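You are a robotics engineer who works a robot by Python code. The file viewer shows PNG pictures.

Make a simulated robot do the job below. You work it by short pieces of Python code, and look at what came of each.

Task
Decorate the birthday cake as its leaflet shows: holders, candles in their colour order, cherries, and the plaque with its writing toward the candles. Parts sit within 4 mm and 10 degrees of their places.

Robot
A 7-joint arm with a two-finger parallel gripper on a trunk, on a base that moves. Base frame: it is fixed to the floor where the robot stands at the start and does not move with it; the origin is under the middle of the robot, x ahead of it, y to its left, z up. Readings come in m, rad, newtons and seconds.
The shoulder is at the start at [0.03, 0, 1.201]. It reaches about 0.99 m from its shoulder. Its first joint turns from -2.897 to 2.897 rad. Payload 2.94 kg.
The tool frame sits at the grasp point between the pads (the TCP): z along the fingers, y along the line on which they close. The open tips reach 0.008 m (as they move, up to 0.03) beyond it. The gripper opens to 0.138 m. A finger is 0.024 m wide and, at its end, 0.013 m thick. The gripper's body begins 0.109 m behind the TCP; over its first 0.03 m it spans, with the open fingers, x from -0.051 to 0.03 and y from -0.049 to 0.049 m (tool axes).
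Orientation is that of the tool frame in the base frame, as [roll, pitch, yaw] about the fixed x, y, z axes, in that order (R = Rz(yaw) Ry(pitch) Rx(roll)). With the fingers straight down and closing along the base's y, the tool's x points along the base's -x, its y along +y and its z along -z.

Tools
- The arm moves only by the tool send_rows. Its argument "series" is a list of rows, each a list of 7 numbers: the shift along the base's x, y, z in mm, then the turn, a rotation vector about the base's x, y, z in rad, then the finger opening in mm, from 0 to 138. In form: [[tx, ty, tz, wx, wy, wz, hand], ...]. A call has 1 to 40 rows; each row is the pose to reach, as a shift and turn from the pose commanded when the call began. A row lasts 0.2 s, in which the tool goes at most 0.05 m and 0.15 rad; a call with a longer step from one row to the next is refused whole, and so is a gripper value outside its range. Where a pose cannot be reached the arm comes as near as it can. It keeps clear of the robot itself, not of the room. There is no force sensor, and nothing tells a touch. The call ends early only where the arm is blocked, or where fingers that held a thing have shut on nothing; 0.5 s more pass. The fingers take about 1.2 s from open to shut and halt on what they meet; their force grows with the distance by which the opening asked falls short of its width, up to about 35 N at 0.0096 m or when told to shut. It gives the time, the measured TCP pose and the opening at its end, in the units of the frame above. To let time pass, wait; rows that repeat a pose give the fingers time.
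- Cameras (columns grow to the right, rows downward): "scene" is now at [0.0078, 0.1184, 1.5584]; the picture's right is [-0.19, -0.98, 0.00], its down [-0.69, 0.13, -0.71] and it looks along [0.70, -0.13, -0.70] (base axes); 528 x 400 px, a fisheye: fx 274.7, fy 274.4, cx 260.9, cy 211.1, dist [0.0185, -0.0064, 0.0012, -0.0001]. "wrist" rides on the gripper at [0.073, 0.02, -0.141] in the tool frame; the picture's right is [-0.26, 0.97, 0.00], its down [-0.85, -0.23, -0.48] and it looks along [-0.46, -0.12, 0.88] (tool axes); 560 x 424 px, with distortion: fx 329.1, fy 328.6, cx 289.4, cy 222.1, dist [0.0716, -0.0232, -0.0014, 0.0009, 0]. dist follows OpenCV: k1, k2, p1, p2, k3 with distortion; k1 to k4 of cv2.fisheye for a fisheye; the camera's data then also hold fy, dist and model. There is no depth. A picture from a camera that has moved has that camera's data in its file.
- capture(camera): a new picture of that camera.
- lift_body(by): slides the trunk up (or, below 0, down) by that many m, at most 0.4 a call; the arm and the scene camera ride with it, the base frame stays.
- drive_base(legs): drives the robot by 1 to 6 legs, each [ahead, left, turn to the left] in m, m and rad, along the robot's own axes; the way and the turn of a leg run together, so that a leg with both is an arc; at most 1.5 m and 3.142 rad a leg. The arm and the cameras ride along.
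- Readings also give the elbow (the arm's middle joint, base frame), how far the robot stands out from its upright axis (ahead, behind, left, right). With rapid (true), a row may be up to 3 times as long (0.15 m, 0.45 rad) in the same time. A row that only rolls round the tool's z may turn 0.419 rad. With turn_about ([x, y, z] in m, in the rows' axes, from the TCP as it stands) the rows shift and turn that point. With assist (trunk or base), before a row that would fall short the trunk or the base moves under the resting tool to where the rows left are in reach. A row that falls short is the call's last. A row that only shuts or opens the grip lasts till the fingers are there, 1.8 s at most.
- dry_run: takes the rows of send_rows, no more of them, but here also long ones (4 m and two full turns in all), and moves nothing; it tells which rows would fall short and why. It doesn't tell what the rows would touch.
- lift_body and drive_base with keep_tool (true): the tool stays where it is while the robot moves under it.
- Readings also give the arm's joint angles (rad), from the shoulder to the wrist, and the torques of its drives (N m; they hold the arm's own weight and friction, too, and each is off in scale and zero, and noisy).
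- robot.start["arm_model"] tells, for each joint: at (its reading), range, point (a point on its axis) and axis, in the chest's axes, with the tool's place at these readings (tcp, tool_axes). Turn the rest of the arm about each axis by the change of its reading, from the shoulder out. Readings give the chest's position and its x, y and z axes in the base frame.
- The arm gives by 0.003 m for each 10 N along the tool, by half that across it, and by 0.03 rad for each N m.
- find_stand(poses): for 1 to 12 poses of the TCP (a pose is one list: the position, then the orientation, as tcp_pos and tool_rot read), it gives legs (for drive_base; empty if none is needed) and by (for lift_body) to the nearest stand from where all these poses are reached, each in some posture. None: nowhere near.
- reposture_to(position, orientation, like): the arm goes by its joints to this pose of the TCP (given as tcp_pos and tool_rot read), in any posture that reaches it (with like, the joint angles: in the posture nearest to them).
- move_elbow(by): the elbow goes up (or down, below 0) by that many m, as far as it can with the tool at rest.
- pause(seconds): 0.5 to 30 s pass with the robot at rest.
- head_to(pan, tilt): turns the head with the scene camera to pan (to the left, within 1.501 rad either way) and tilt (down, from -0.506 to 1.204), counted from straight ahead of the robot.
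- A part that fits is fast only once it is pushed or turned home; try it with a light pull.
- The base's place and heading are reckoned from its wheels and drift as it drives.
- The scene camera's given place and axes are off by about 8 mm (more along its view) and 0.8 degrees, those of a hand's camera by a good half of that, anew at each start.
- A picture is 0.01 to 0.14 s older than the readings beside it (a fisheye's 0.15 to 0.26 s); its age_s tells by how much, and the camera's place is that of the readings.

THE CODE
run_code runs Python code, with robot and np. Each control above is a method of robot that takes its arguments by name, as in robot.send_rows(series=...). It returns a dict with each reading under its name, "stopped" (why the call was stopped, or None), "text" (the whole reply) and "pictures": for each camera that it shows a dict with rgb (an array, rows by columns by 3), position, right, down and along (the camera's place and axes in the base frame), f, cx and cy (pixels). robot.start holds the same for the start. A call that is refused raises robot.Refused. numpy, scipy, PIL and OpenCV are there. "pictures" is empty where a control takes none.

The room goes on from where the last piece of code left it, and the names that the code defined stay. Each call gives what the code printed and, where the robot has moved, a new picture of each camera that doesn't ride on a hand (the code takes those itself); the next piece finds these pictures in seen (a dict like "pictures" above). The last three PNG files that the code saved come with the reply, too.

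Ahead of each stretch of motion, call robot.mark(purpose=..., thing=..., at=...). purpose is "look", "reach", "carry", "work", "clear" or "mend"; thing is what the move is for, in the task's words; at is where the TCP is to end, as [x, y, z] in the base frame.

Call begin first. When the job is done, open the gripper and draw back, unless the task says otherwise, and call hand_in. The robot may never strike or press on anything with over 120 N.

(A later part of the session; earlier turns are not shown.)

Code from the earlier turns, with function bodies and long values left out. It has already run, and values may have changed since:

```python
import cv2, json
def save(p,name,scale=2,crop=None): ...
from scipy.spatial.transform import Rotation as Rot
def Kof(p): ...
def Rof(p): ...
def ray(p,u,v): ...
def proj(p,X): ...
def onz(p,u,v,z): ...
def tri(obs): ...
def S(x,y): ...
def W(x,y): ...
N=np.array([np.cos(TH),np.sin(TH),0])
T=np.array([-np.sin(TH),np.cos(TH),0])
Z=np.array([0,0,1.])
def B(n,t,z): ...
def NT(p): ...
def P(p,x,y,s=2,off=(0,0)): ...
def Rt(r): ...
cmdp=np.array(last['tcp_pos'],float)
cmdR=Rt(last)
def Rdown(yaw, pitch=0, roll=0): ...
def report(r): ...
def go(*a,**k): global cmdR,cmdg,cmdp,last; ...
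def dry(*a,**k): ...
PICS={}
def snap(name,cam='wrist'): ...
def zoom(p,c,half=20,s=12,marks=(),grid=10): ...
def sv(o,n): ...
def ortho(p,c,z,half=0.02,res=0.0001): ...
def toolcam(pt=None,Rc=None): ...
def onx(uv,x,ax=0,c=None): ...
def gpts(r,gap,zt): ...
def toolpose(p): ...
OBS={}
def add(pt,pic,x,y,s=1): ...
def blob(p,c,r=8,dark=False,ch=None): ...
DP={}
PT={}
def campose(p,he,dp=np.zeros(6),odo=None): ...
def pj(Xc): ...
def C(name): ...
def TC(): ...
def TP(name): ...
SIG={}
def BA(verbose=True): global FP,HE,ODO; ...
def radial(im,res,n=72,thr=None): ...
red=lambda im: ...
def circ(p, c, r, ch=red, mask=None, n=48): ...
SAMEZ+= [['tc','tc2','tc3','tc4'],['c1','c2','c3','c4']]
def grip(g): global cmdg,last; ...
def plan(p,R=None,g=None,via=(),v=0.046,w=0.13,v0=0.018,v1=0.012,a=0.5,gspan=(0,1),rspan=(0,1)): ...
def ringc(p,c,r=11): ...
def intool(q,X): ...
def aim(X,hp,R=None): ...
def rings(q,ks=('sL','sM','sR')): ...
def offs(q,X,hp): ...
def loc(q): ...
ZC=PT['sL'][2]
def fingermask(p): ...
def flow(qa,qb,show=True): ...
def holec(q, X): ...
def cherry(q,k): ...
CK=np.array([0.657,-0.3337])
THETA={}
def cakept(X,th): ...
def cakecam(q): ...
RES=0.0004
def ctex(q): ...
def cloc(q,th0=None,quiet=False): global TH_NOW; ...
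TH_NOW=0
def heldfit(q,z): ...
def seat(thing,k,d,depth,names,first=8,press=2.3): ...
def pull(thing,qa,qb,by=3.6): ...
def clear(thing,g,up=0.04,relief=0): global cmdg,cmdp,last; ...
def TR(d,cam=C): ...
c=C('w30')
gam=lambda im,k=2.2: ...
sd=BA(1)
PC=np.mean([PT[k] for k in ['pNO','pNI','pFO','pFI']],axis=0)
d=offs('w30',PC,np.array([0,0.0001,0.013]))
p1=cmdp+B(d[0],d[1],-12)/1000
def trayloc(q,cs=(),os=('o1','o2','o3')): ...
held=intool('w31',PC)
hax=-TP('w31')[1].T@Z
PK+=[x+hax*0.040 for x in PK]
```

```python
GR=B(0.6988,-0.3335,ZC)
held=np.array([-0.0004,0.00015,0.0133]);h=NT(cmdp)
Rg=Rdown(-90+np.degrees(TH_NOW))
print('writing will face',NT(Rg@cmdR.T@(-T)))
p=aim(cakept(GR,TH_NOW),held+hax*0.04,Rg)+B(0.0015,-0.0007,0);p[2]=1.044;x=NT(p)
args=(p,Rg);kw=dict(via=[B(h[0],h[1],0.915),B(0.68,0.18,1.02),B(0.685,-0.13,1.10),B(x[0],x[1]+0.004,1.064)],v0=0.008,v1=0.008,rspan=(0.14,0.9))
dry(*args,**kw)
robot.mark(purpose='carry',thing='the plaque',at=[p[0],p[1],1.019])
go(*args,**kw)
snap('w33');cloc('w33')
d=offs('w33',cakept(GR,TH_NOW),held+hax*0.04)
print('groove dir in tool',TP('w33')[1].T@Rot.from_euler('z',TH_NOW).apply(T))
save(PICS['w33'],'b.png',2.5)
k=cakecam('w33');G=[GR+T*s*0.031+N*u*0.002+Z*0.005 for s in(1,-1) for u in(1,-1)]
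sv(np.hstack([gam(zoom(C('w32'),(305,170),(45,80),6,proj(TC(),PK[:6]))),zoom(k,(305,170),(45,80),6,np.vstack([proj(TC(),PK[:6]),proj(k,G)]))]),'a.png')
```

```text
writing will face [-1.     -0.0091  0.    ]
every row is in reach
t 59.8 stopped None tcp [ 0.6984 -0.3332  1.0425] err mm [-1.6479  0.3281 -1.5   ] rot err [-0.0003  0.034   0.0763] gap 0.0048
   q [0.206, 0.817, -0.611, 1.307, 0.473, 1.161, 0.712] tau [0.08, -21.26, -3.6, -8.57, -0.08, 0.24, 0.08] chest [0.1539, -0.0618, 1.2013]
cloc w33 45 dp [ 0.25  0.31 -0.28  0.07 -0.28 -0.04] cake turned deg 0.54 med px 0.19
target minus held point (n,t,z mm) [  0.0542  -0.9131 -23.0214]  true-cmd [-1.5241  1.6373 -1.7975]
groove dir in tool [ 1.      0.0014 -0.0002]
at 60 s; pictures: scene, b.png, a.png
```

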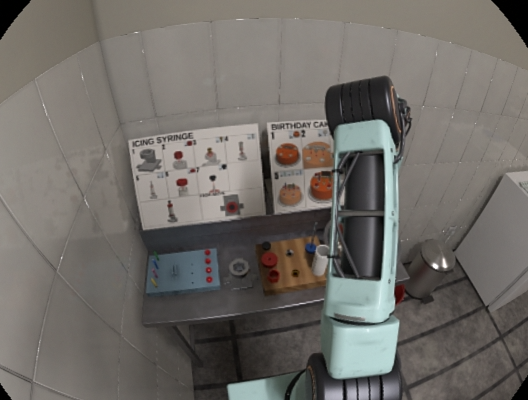

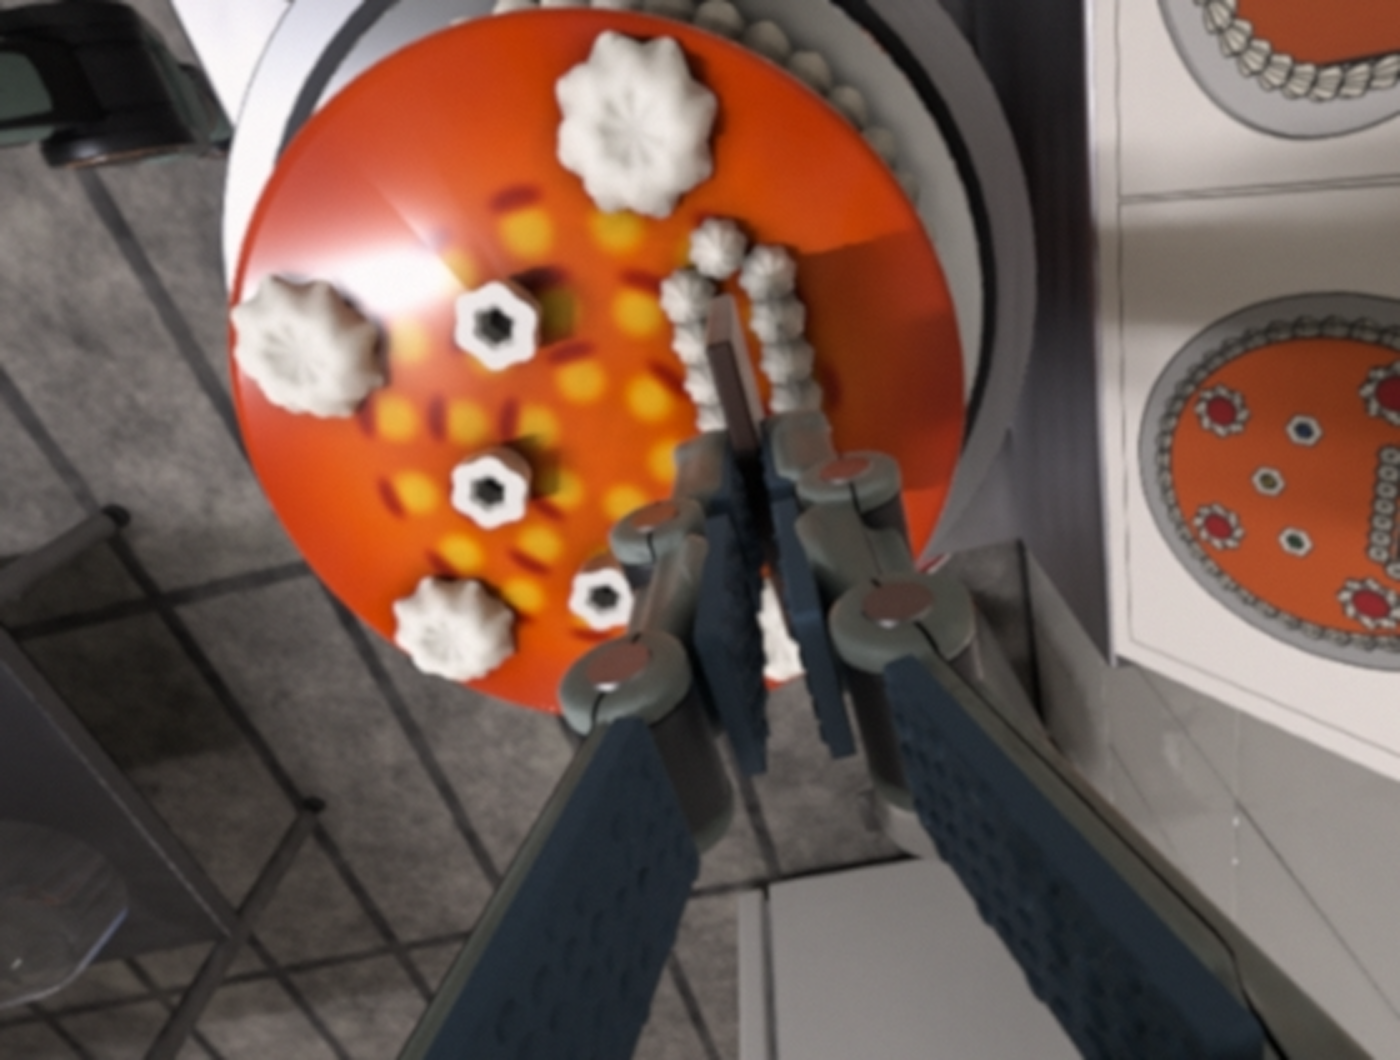

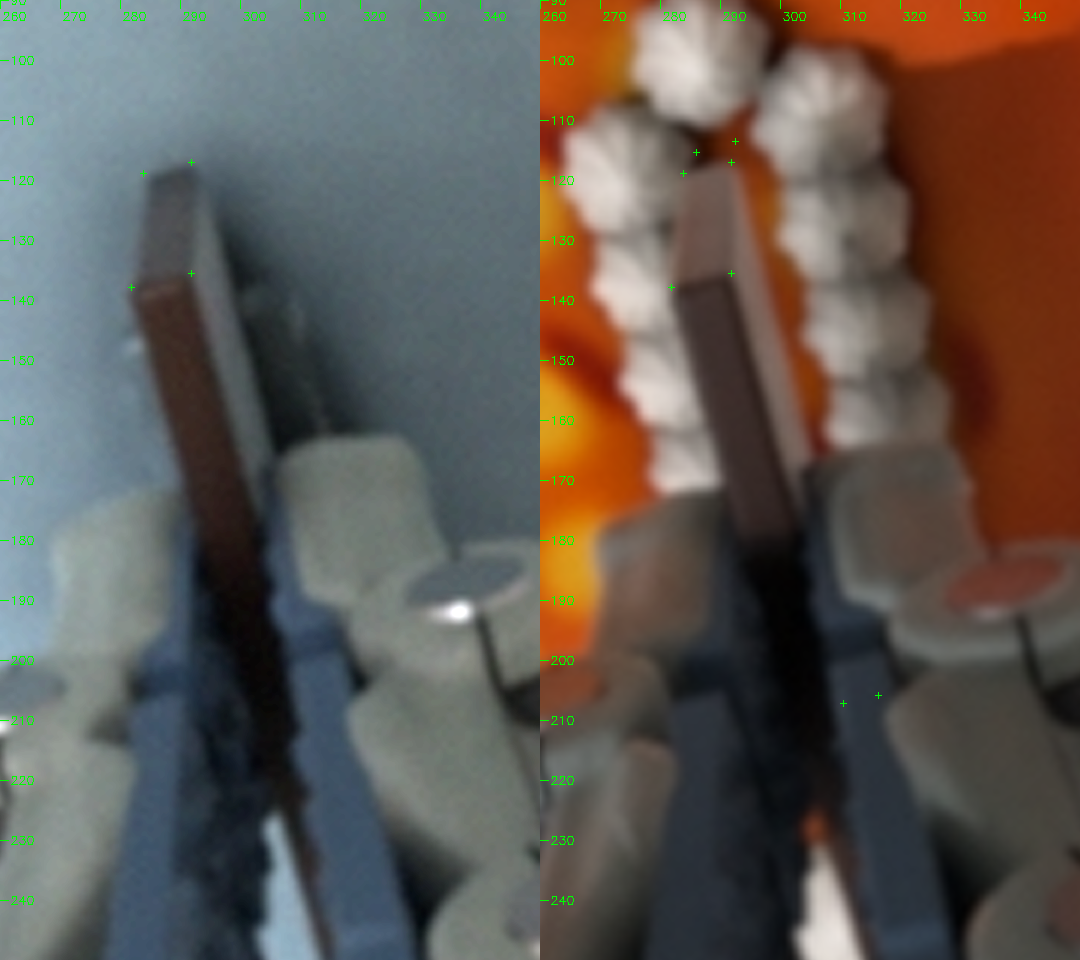

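```python
PT['GR']=GR
p1=cmdp+B(d[0],d[1],-8)/1000
go(cmdp+B(d[0],d[1],d[2]-3.2)/1000,via=[p1],v=0.007,v0=0.007,v1=0.003)
snap('w34');cloc('w34');d=offs('w34',cakept(GR,TH_NOW),held+hax*0.04)
k=cakecam('w34');sv(np.hstack([zoom(k,(305,170),(45,80),6,np.vstack([proj(TC(),PK[:6])])),zoom(C('w33'),(505,190),(55,80),6)]),'a.png')
```

```text
t 60.9 stopped None tcp [ 0.6996 -0.3332  1.0193] err mm [-0.5351  1.1518  1.5214] rot err [-0.1149  0.0329 -0.0383] gap 0.0048
   q [0.215, 0.848, -0.595, 1.323, 0.485, 1.117, 0.703] tau [1.07, -18.19, -3.04, -7.22, 0.06, -0.15, 0.0] chest [0.1537, -0.0614, 1.2014]
cloc w34 43 dp [-0.04 -0.37 -0.04 -0.25 -0.08  0.06] cake turned deg 0.16 med px 0.21
target minus held point (n,t,z mm) [-0.2161 -0.0049  0.3627]  true-cmd [-1.2879  1.4682  1.0391]
at 61 s; pictures: scene, a.png
```

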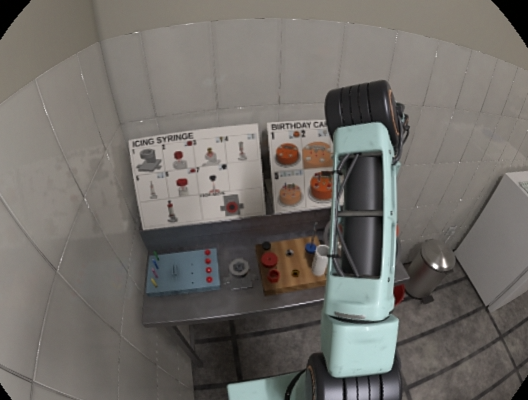

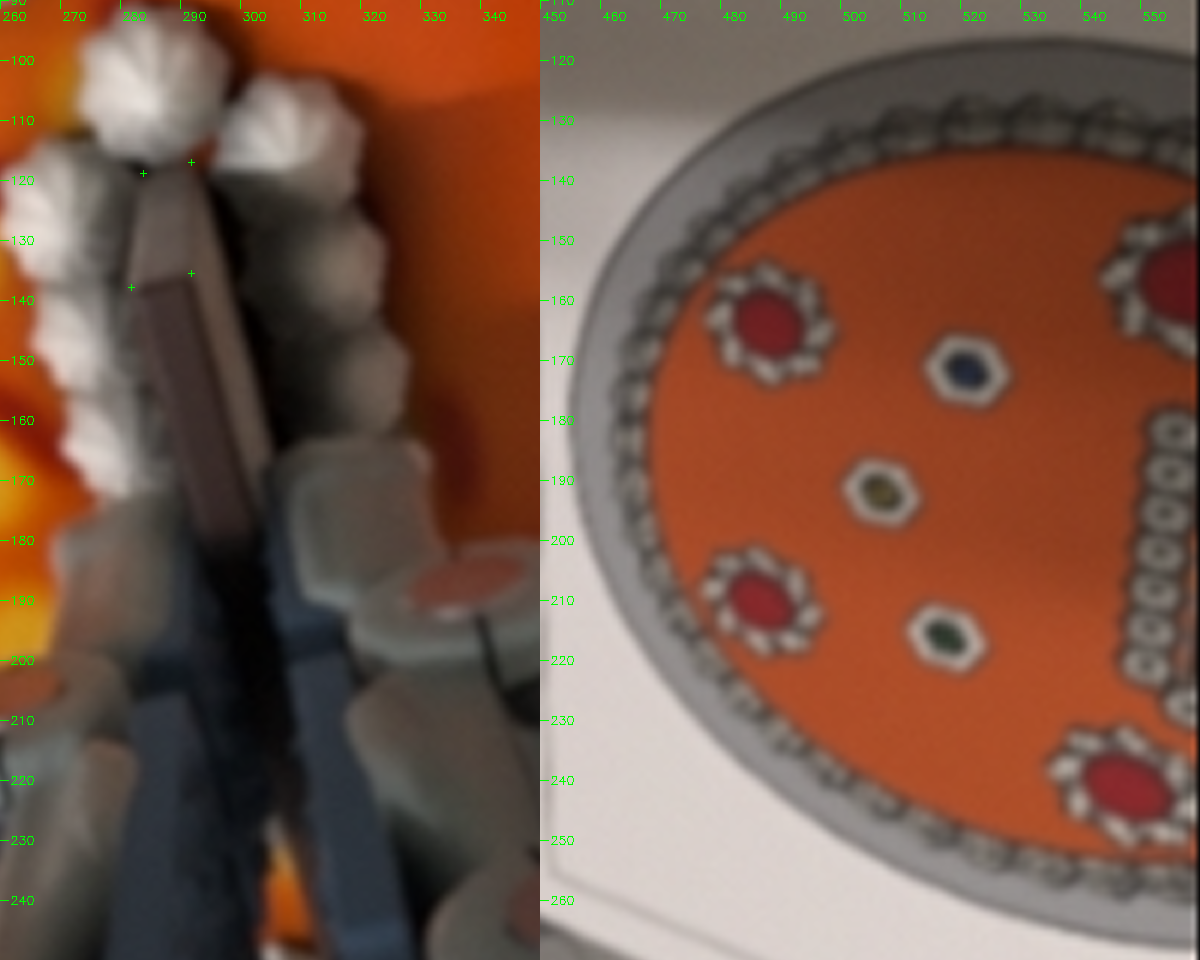

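```python
clear('the plaque',22,relief=2.5)
snap('w35');cloc('w35')
ROS={'FL':(0.5956,-0.2906),'FR':(0.5956,-0.3766),'BL':(0.6887,-0.2656),'BR':(0.6887,-0.4016)}
rows=[]
for k,qs in (('FL',['w7','w8','w27','w28','w33','w34']),('FR',['w7','w8','w10','w18','w33','w1']),('BL',['w2','w7','w8','w10','w33','w34']),('BR',['w1','w2','w7','w27','w28','w18'])):
    ims=[]
    for q in qs:
        im=ortho(cakecam(q),ROS[k],ZC+0.010,0.021,0.00017);im=np.clip((im.astype(float)-110)*1.9,0,255).astype(np.uint8);cv2.drawMarker(im,(123,123),(0,255,0),cv2.MARKER_CROSS,7,1);cv2.putText(im,q,(3,15),0,0.5,(0,255,0));ims.append(im)
    rows.append(np.hstack(ims))
sv(np.vstack(rows),'a.png')
k=cakecam('w35');G=[GR+T*s*0.031+N*u*0.002+Z*0.0396 for s in(1,-1) for u in(1,-1)]
sv(zoom(k,(300,160),(60,80),6,proj(k,G)),'b.png')
```

```text
t 62.4 stopped None tcp [ 0.6996 -0.3346  1.0562] err mm [-0.5708 -0.2079 -1.5786] rot err [-0.1143 -0.035  -0.0382] gap 0.0222
   q [0.211, 0.803, -0.611, 1.286, 0.459, 1.19, 0.723] tau [0.3, -20.86, -3.31, -8.79, -0.05, 0.29, 0.05] chest [0.1541, -0.062, 1.2013]
cloc w35 40 dp [ 0.14 -0.7   0.45 -0.31  0.06  0.11] cake turned deg 0.01 med px 0.18
at 62 s; pictures: scene, a.png, b.png
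```

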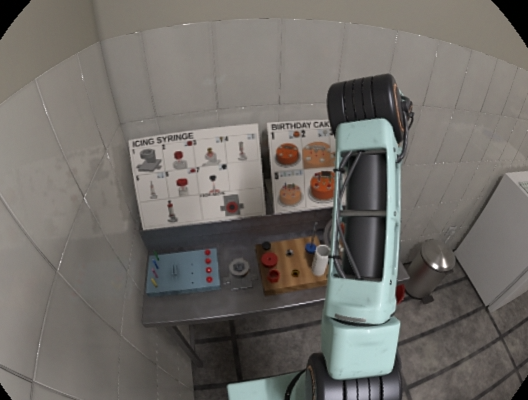

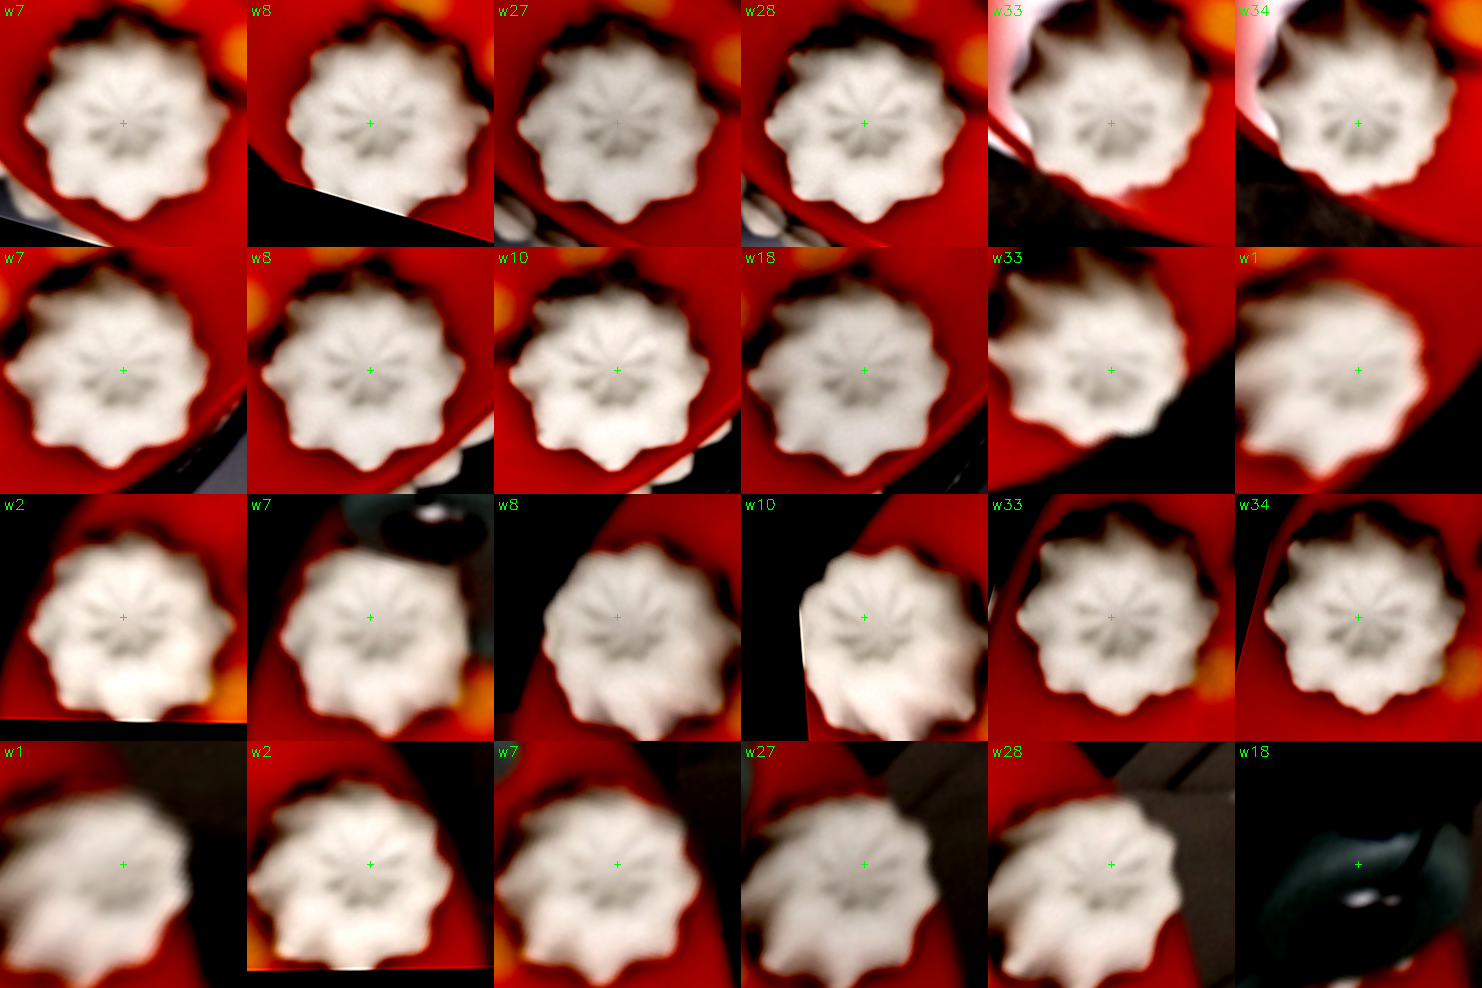

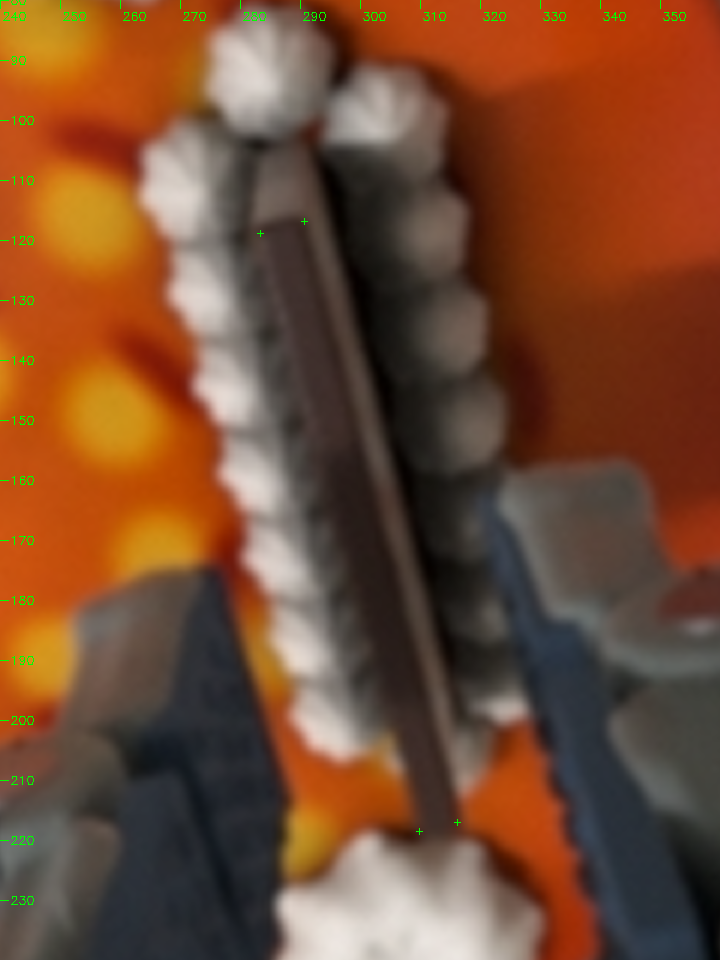

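```python
ROS={'FL':(0.5957,-0.2909),'FR':(0.5956,-0.3762),'BL':(0.6879,-0.2664),'BR':(0.6876,-0.4009)}
def hp(im):
    g=np.log(im[...,1].astype(np.float32)+20);g=cv2.GaussianBlur(g,(0,0),2)-cv2.GaussianBlur(g,(0,0),5);return g
zs=np.arange(0.0,0.021,0.0005);yy,xx=np.mgrid[:200,:200];rr=np.hypot(xx-100,yy-100)*0.2
for k,qs in (('FL',['w7','w8','w27','w28','w29','w33','w34','w35']),('BL',['w2','w8','w9','w10','w33','w34','w35']),('FR',['w7','w8','w10','w18','w27','w28','w33','w35'])):
    S_=[]
    for z in zs:
        G=np.array([hp(ortho(cakecam(q),ROS[k],ZC+z,0.02,0.0002)) for q in qs]);s=[]
        for r0 in range(2,16,2):
            m=(rr>=r0)&(rr<r0+2);V=G[:,m];V=V-V.mean(1,keepdims=True);V/=np.linalg.norm(V,axis=1,keepdims=True);s.append(((V@V.T).sum()-len(qs))/(len(qs)*(len(qs)-1)))
        S_.append(s)
    S_=np.array(S_);print(k,'r=3,5,..15: z',zs[S_.argmax(0)]*1000,S_.max(0).round(2))
```

```text
FL r=3,5,..15: z [8.5 9.  9.5 9.5 8.  5.5 5.5] [0.88 0.94 0.92 0.59 0.45 0.61 0.49]
BL r=3,5,..15: z [8.  9.  9.5 9.5 7.5 3.  5.5] [0.71 0.82 0.86 0.61 0.4  0.54 0.4 ]
FR r=3,5,..15: z [8.5 9.  9.5 8.5 8.  5.5 4. ] [0.83 0.95 0.93 0.52 0.55 0.69 0.63]
at 62 s; pictures: none, as the robot has not moved
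```

```python
def reach_cherry(k,name,yaw,left):
    h=NT(PT[k]);x=NT(cmdp)
    robot.mark(purpose='reach',thing=name,at=B(h[0],h[1],0.860).tolist())
    go(B(h[0],h[1]-0.0007,0.888),Rdown(yaw),32,via=[B(x[0]*0.7+h[0]*0.3,x[1]*0.7+h[1]*0.3,1.07),B(x[0]*0.15+h[0]*0.85,0.08,0.995),B(h[0],h[1]-0.0007,0.915)],rspan=(0.05,0.9),gspan=(0.1,0.12))
    q='r_'+k;snap(q);trayloc(q,left,())
    d=offs(q,PT[k],np.array([0,0.0001,0.0252]))
    c=C(q);sv(zoom(c,(300,170),(80,70),5,np.atleast_2d(proj(c,[PT[j] for j in left]))),'a.png');return d
d=reach_cherry('c1','first cherry',-30,['c1'])
```

```text
t 65.8 stopped None tcp [0.633 0.182 0.888] err mm [ 0.5925 -0.9687  0.    ] rot err [ 0.1364  0.0535 -0.0988] gap 0.032
   q [-0.62, 0.768, -0.253, 1.843, 0.332, 0.571, 0.686] tau [0.92, -18.98, -1.66, -6.33, 0.1, 0.16, 0.02] chest [0.1529, -0.0618, 1.2005]
loc r_c1 [ 0.   -0.39  0.11 -0.3  -0.01 -0.04] res [-0.2  0.3]
target minus held point (n,t,z mm) [ -0.6093   0.9752 -28.2129]  true-cmd [ 0.5723 -0.4106 -0.1864]
at 66 s; pictures: scene, a.png
```

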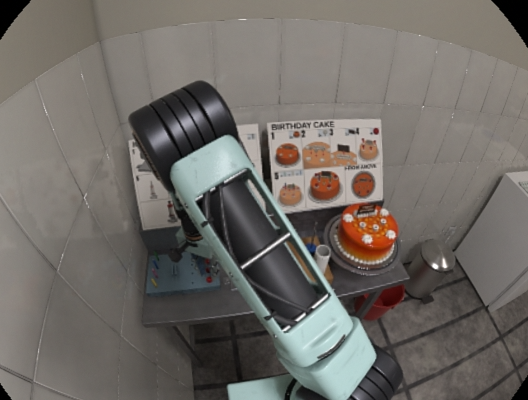

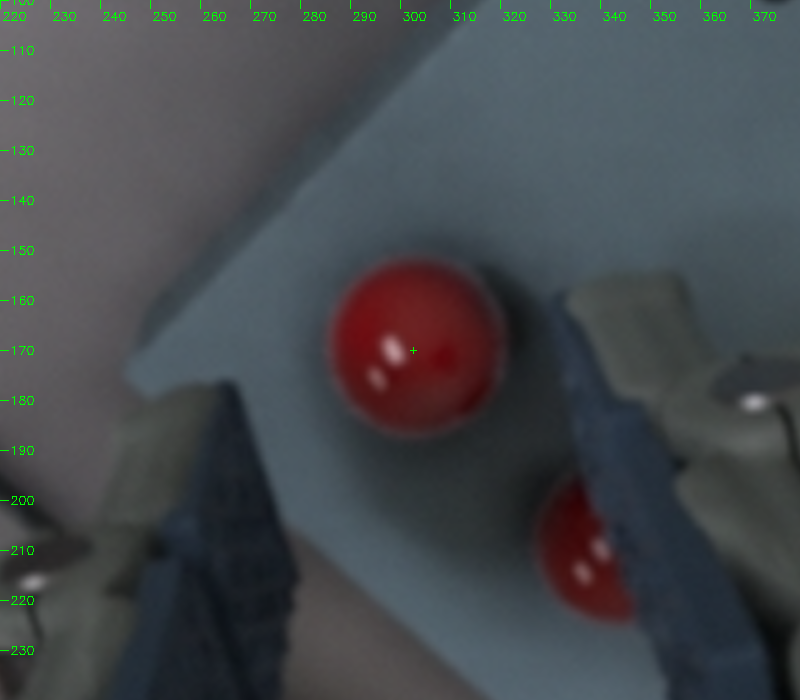

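```python
def cherry_in_hand(q,z):
    t=TC();u,a=circ(dict(t,rgb=PICS[q]['rgb']),proj(t,[0,0,z]),19.5);o,dr=ray(t,*u)
    print('cherry px',u,'dia at that z %.2f'%(2000*np.sin(a)*(z-o[2])/dr[2]));return onx(u,z,2,t)/1000
def take_cherry(k,d):
    global held
    go(cmdp+B(*d)/1000,via=[cmdp+B(d[0],d[1],-10)/1000])
    q='g_'+k;snap(q);trayloc(q,[k],());held=intool(q,PT[k]);print(held*1000,cherry_in_hand(q,held[2])*1000)
    grip(16);snap('h_'+k);held=cherry_in_hand('h_'+k,held[2]);print(held*1000)
    sv(gam(np.hstack([zoom(C(j),(305,195),(45,40),8,[proj(TC(),held)]) for j in(q,'h_'+k)]),1.6),'a.png')
take_cherry('c1',d)
```

```text
t 66.6 stopped None tcp [0.6323 0.1823 0.8588] err mm [ 0.4894 -1.6237 -0.9871] rot err [ 0.0854  0.2154 -0.0986] gap 0.032
   q [-0.607, 0.829, -0.229, 1.834, 0.347, 0.517, 0.677] tau [0.72, -19.64, -1.78, -5.82, 0.08, 0.15, 0.02] chest [0.1531, -0.0617, 1.2005]
loc g_c1 [ 0.3   0.1   0.04  0.05 -0.17  0.07] res [0.2 0. ]
cherry px [304.2761 193.1288] dia at that z 19.08
[-0.8068  0.0448 24.6154] [-1.1749  0.0631 24.6154]
t 67.4 stopped None tcp [0.6322 0.1824 0.8591] err mm [ 0.4626 -1.5273 -0.6871] rot err [ 0.1364  0.0535 -0.0988] gap 0.0208
   q [-0.607, 0.829, -0.229, 1.836, 0.349, 0.517, 0.675] tau [0.81, -19.11, -1.82, -5.7, -0.06, 0.27, 0.03] chest [0.1531, -0.0617, 1.2005]
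cherry px [303.8554 193.4378] dia at that z 18.93
[-1.2837 -0.1852 24.6154]
at 67 s; pictures: scene, a.png
```

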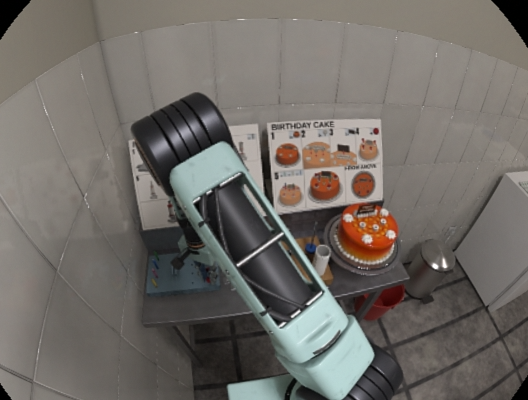

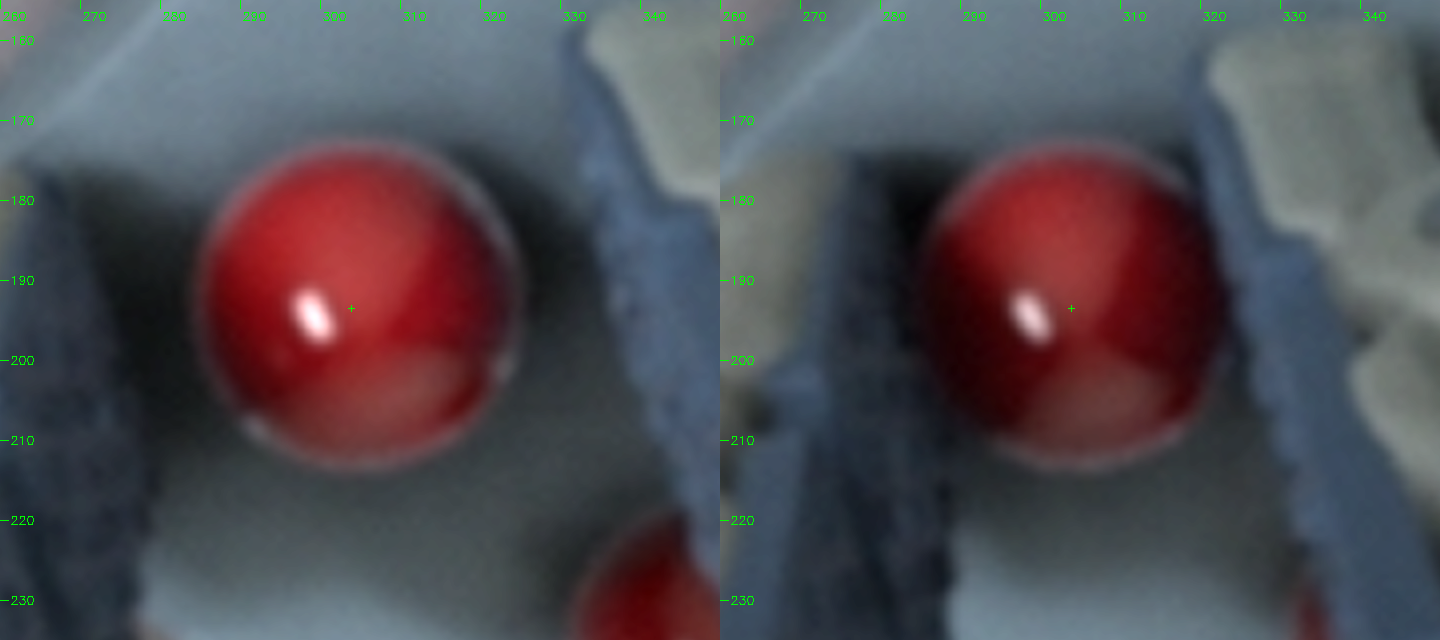

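```python
def carry_cherry(k,name,ros,yaw):
    h=NT(cmdp);Rg=Rdown(yaw);PT['R'+ros]=B(*ROS[ros],ZC+0.018)
    p=aim(cakept(PT['R'+ros],TH_NOW),held,Rg)+B(0.0015,-0.0009,0);fin=p.copy();p[2]+=0.024;x=NT(p)
    robot.mark(purpose='carry',thing=name,at=fin.tolist())
    go(p,Rg,via=[B(h[0],h[1],0.885),B(h[0]*0.85+x[0]*0.15,0.09,0.995),B(h[0]*0.3+x[0]*0.7,h[1]*0.3+x[1]*0.7,1.07),B(x[0],x[1]+0.004,x[2]+0.018)],v0=0.012,v1=0.008,rspan=(0.1,0.9))
    q='v_'+k;snap(q);cloc(q)
    d=offs(q,cakept(PT['R'+ros],TH_NOW),held)
    c=cakecam(q);sv(np.hstack([gam(zoom(C('h_'+k),(305,185),(50,50),7,[proj(TC(),held)]),1.6),zoom(c,(305,185),(50,50),7,[proj(TC(),held),proj(c,B(*ROS[ros],ZC+0.008))])]),'a.png');return d
d=carry_cherry('c1','first cherry','BL',-30)
```

```text
t 71.1 stopped None tcp [ 0.6874 -0.2664  1.0324] err mm [-1.0203  0.1243 -0.0966] rot err [ 0.0791 -0.0456  0.0732] gap 0.0208
   q [0.183, 0.675, -0.422, 1.525, 0.309, 1.009, -0.161] tau [0.52, -19.66, -2.47, -8.67, 0.0, 0.17, 0.01] chest [0.1531, -0.0617, 1.2009]
cloc v_c1 53 dp [-0.42  0.66 -0.58  0.22  0.06 -0.15] cake turned deg 0.03 med px 0.15
target minus held point (n,t,z mm) [  0.1457  -1.0405 -23.2042]  true-cmd [-1.6867  1.903  -0.7951]
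at 71 s; pictures: scene, a.png
```

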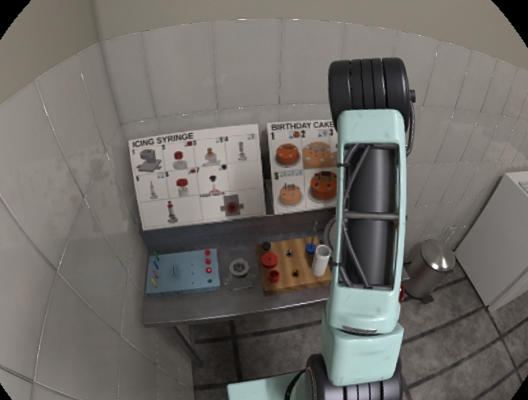

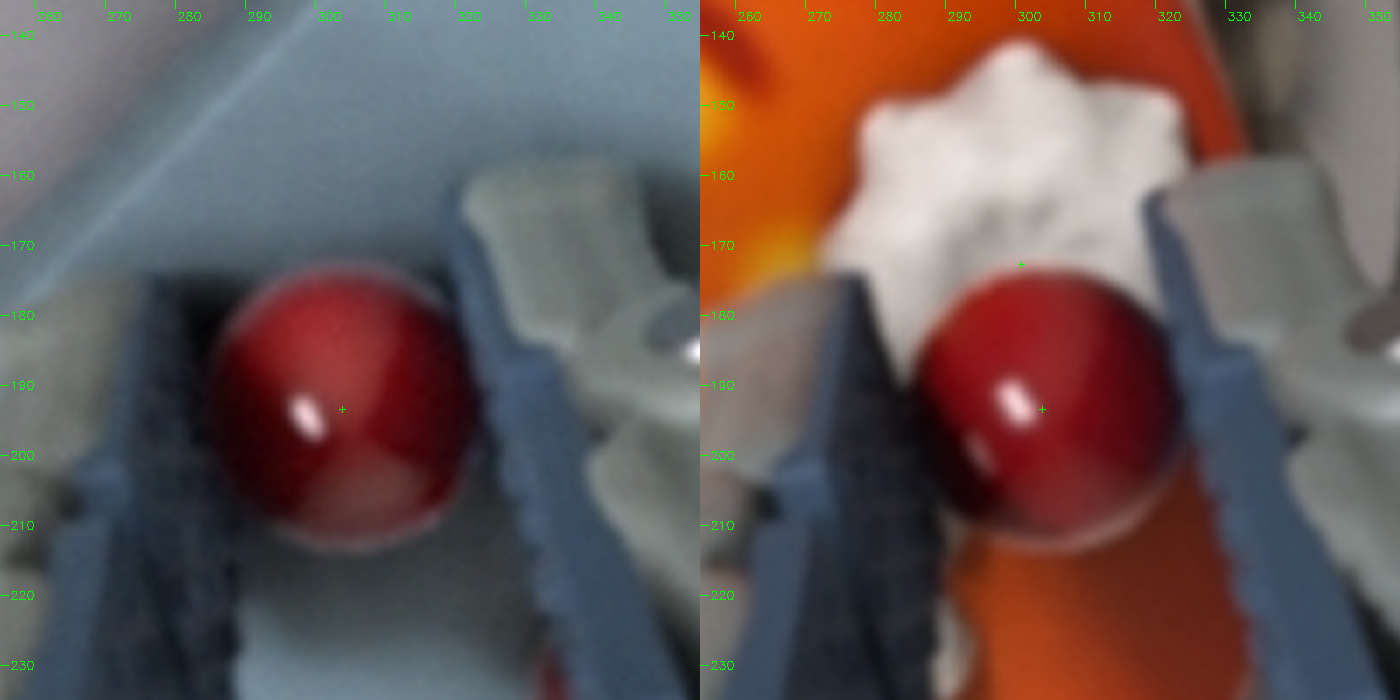

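```python
def set_cherry(k,ros,d,extra):
    go(cmdp+B(d[0],d[1],d[2]-extra)/1000,via=[cmdp+B(d[0],d[1],-10)/1000],v=0.009,v0=0.009,v1=0.003)
    q='s_'+k;snap(q);cloc(q);d=offs(q,cakept(PT['R'+ros],TH_NOW),held)
    c=cakecam(q);sv(zoom(c,(305,185),(50,50),7,[proj(TC(),held),proj(c,B(*ROS[ros],ZC+0.008))]),'a.png');return d
held[1]=0.0001;d=offs('v_c1',cakept(PT['RBL'],TH_NOW),held)
e=set_cherry('c1','BL',d,1.8)
```

```text
target minus held point (n,t,z mm) [  0.0031  -1.2875 -23.2048]  true-cmd [-1.6867  1.903  -0.7951]
t 72.0 stopped None tcp [ 0.6886 -0.2673  1.0109] err mm [0.2625 0.5249 3.4081] rot err [-0.0357 -0.2441 -0.0412] gap 0.0208
   q [0.195, 0.709, -0.41, 1.536, 0.323, 0.962, -0.171] tau [0.96, -15.01, -1.76, -5.99, 0.07, 0.14, 0.02] chest [0.154, -0.0614, 1.2019]
cloc s_c1 54 dp [-0.51  0.31 -0.36  0.01  0.06 -0.15] cake turned deg -0.40 med px 0.15
target minus held point (n,t,z mm) [-0.5755  0.2271 -1.9765]  true-cmd [-0.6852  1.502   2.9764]
at 72 s; pictures: scene, a.png
```

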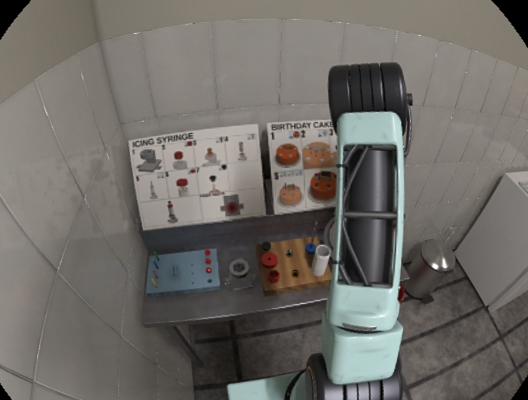

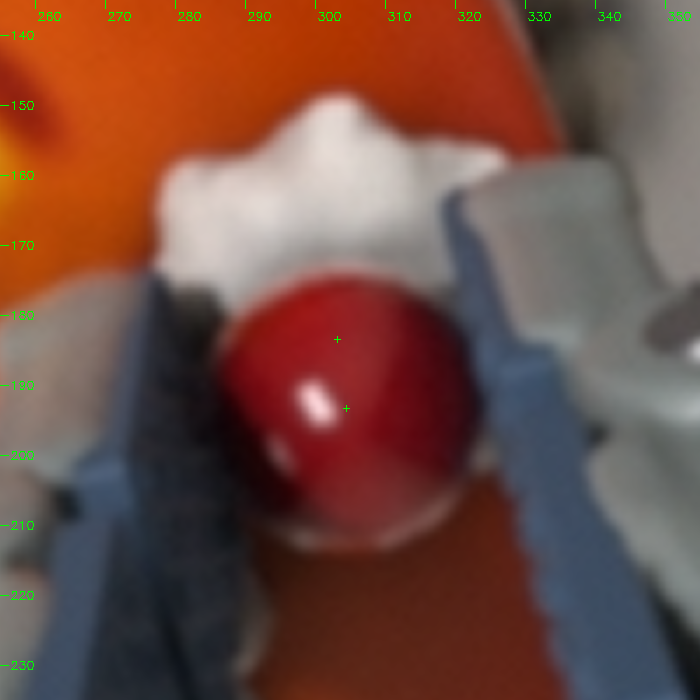

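```python
def check_cherry(q,ros):
    c=cakecam(q);X=B(*ROS[ros],ZC+0.020);r=0.0099*329/((X-c['position'])@c['along'])
    u,a=circ(c,proj(c,X),r,ch=lambda im:-im[...,0]-im[...,1]);print(ros,'cherry offset mm',(NT(onz(c,*u,X[2]))[:2]-ROS[ros])*1000,'r',a*329,r)
    return zoom(c,proj(c,X),(45,45),7,[proj(c,X)])
clear('first cherry',28,up=0.035,relief=3.6)
snap('u_c1');cloc('u_c1');sv(check_cherry('u_c1','BL'),'a.png')
```

```text
t 73.5 stopped None tcp [ 0.6864 -0.2687  1.0408] err mm [-1.9303 -0.9179 -1.6919] rot err [-0.0357 -0.2441 -0.0412] gap 0.0278
   q [0.188, 0.658, -0.422, 1.522, 0.3, 1.021, -0.157] tau [0.51, -19.87, -2.43, -8.48, -0.17, 0.29, 0.05] chest [0.1537, -0.0627, 1.2017]
cloc u_c1 52 dp [-0.38  0.77  0.28  0.05  0.1  -0.15] cake turned deg -0.32 med px 0.12
BL cherry offset mm [0.2568 0.3311] r 16.53712053314196 16.7014882521555
at 73 s; pictures: scene, a.png
```

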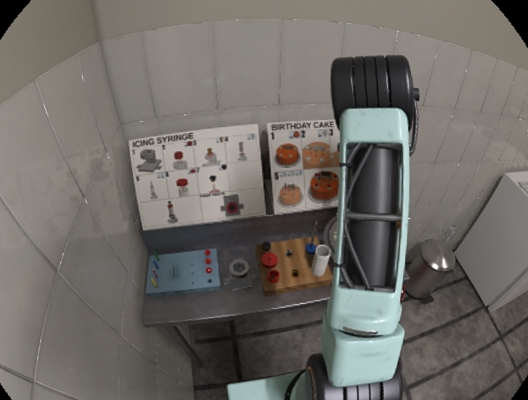

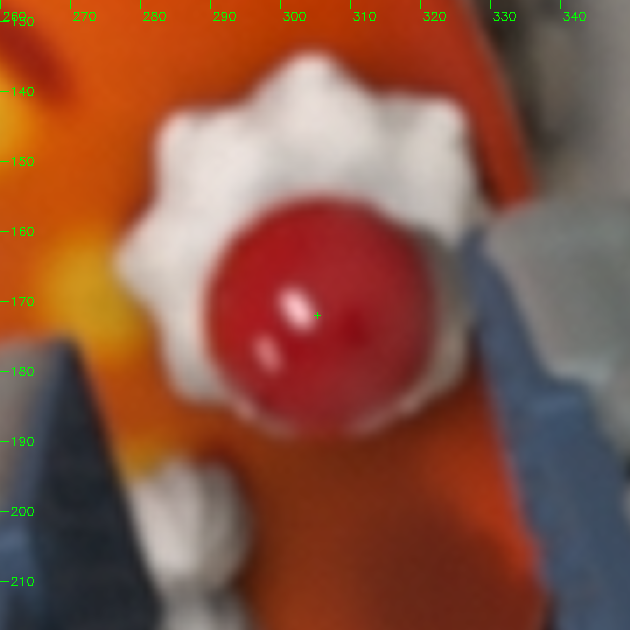

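```python
d=reach_cherry('c2','second cherry',0,['c2','c3'])
if np.hypot(d[0],d[1])<3.5: take_cherry('c2',d)
```

```text
t 76.8 stopped None tcp [0.6692 0.1824 0.8874] err mm [ 0.8232 -0.4065 -0.6   ] rot err [ 0.0912 -0.0574 -0.133 ] gap 0.0309
   q [-0.52, 0.813, -0.168, 1.717, 0.211, 0.625, 0.243] tau [0.04, -19.19, -1.48, -7.56, -0.08, 0.32, 0.07] chest [0.1543, -0.0627, 1.2005]
loc r_c2 [-0.06  0.26 -0.06  0.19  0.05  0.05] res [ 0.1 -0.2  0.  -0. ]
target minus held point (n,t,z mm) [ -0.3836   0.5729 -27.3358]  true-cmd [ 0.3536 -0.0102 -1.0156]
t 77.6 stopped None tcp [0.6664 0.1847 0.8604] err mm [-1.6226  1.3454 -0.2642] rot err [ 0.0913 -0.0001 -0.133 ] gap 0.0309
   q [-0.515, 0.871, -0.155, 1.705, 0.218, 0.583, 0.239] tau [0.72, -20.69, -1.4, -6.64, 0.04, 0.19, 0.03] chest [0.1544, -0.0626, 1.2005]
loc g_c2 [ 0.56 -0.11  0.24 -0.09 -0.36  0.05] res [0.1 0.4]
cherry px [302.1744 191.0108] dia at that z 18.75
[-0.6028 -0.8175 26.029 ] [-0.3526 -0.7895 26.029 ]
t 78.4 stopped None tcp [0.6669 0.1843 0.8605] err mm [-1.1029  0.9714 -0.1642] rot err [ 0.0913 -0.0001 -0.133 ] gap 0.0213
   q [-0.515, 0.869, -0.155, 1.709, 0.218, 0.581, 0.239] tau [0.34, -19.71, -1.39, -7.36, 0.05, 0.11, 0.07] chest [0.1542, -0.0626, 1.2005]
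cherry px [304.228  191.9703] dia at that z 18.54
[-1.1464  0.0937 26.029 ]
at 78 s; pictures: scene, a.png
```

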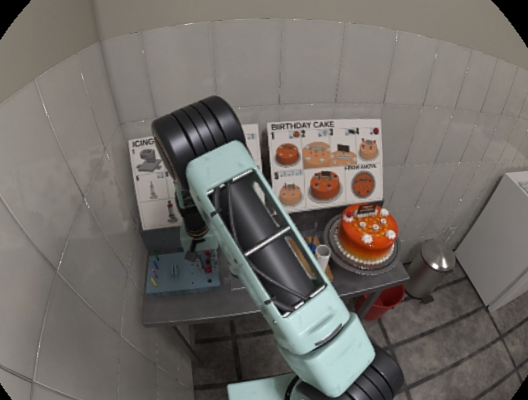

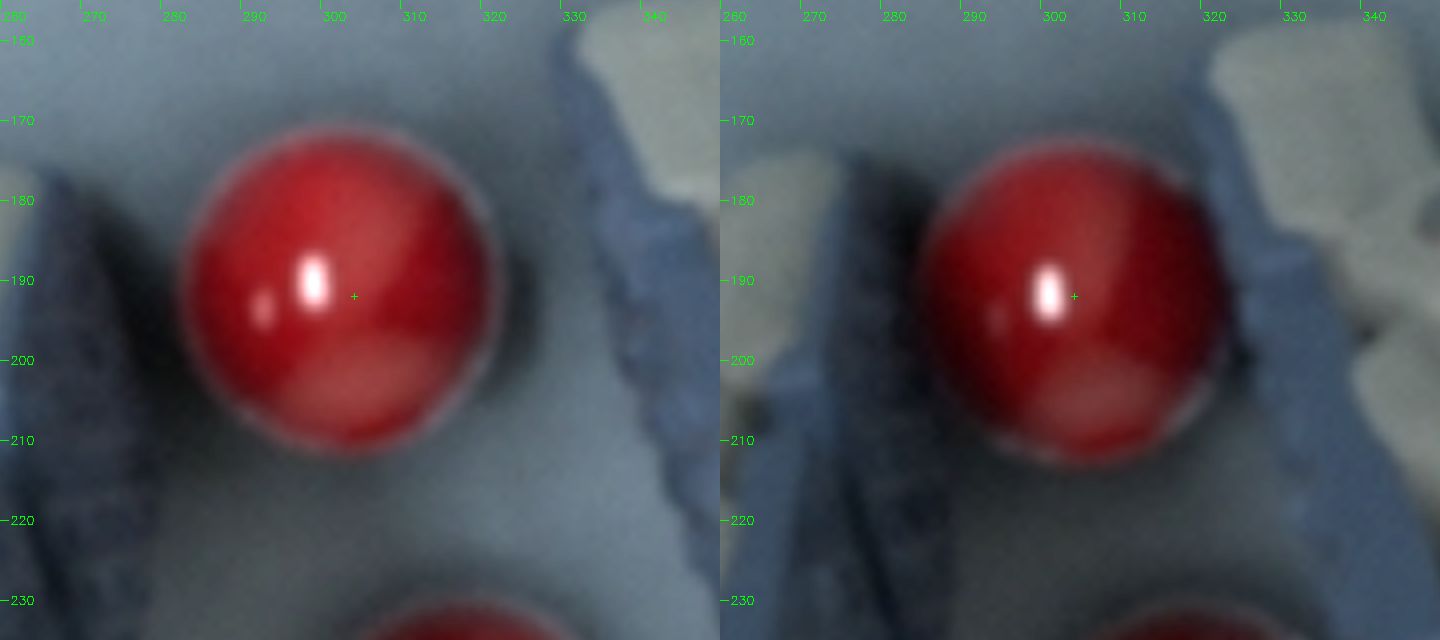

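```python
d=carry_cherry('c2','second cherry','FL',0)
```

```text
t 82.1 stopped None tcp [ 0.5963 -0.2916  1.0359] err mm [-0.0115 -0.0346  1.9898] rot err [ 0.0913 -0.0002 -0.1903] gap 0.0213
   q [0.314, 0.503, -0.372, 1.792, 0.229, 0.888, -0.78] tau [0.74, -17.11, -1.98, -8.1, -0.15, 0.17, 0.01] chest [0.1544, -0.0626, 1.2009]
cloc v_c2 18 dp [-1.23  0.78 -2.09 -0.04  0.41 -0.03] cake turned deg -2.31 med px 1.27
target minus held point (n,t,z mm) [  1.6837   2.2971 -23.0963]  true-cmd [-1.6469  0.6628 -0.9039]
at 82 s; pictures: scene, a.png
```

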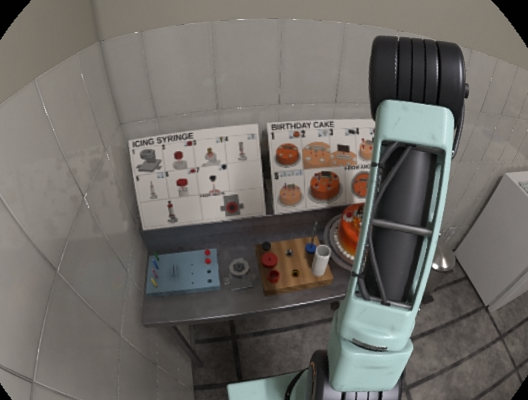

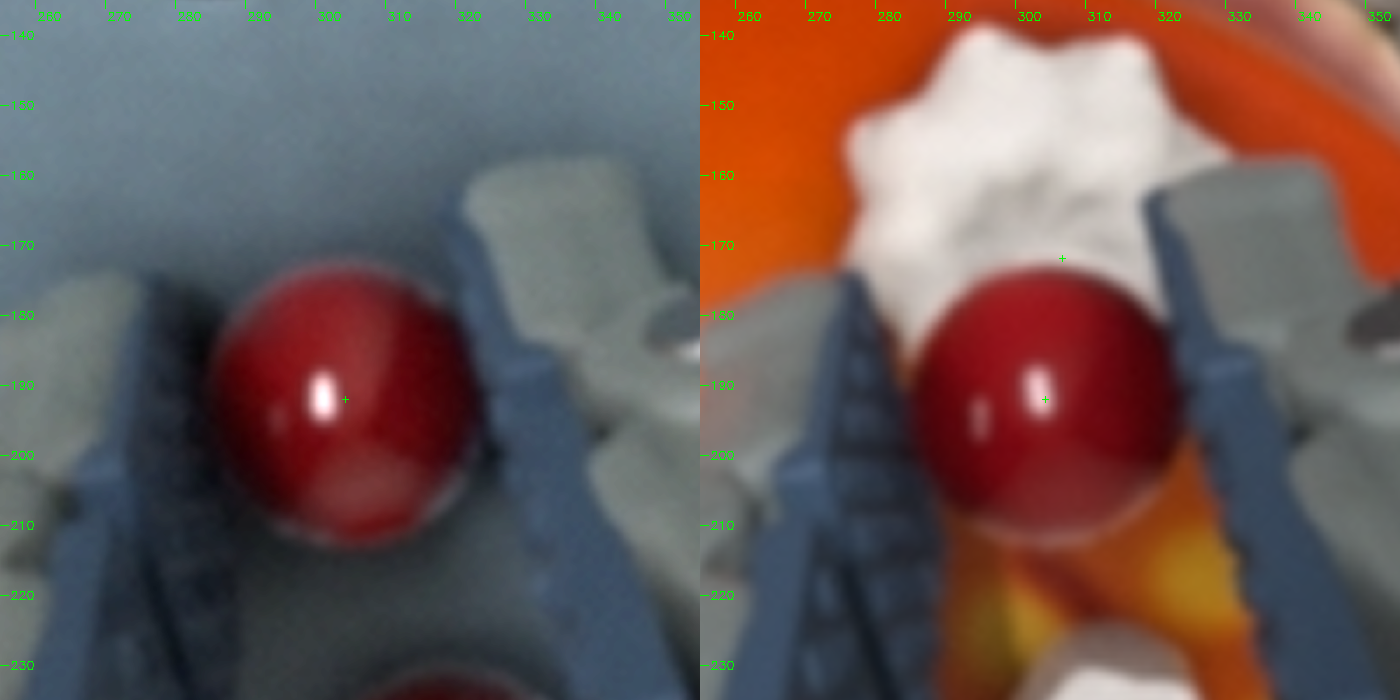

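```python
def ctex(q):
    c=cakecam(q);rgb=c['rgb'].astype(np.uint8).copy()
    if q[:2] in('v_','s_'): cv2.circle(rgb,(304,192),24,(128,128,128),-1)
    for r_ in PLACED:
        X=B(*ROS[r_],ZC+0.02);u=proj(c,X);cv2.circle(rgb,(int(u[0]),int(u[1])),int(0.014*329/((X-c['position'])@c['along'])),(128,128,128),-1)
    im=ortho(dict(c,rgb=rgb),CK,ZC,0.08,RES);f=im.astype(np.float32)
    m=(((f[...,0]-f[...,2])>0.62*f[...,0])&(f[...,0]>60)).astype(np.float32)
    g=f[...,1]/(f[...,0]+5);g=cv2.GaussianBlur(g,(0,0),1)
    g=(g-cv2.GaussianBlur(g*m,(0,0),14)/(cv2.GaussianBlur(m,(0,0),14)+1e-3))
    return np.clip(g*400+128,0,255).astype(np.uint8),m.astype(np.uint8)
PLACED=['BL'];DP.pop('v_c2');cloc('v_c2',THETA['u_c1'])
d=offs('v_c2',cakept(PT['RFL'],TH_NOW),held)
def roscmp(q,ros,ref):
    ims=[ortho(cakecam(j),ROS[ros],ZC+0.005,0.022,0.0001) for j in(ref,q)]
    cs,_=cv2.findContours((ims[0][...,2]>110).astype(np.uint8),cv2.RETR_EXTERNAL,cv2.CHAIN_APPROX_NONE)
    for im in ims: cv2.drawContours(im,cs,-1,(0,255,0),1)
    return np.hstack(ims)
sv(roscmp('v_c2','FL','w27'),'a.png');save(PICS['v_c2'],'b.png',2)
```

```text
cloc v_c2 12 dp [-0.65  0.05 -0.74  0.16  0.38 -0.11] cake turned deg -0.33 med px 0.19
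target minus held point (n,t,z mm) [ -0.5934   0.7486 -24.4426]  true-cmd [-0.8991  0.1186  0.4424]
at 82 s; pictures: a.png, b.png
```

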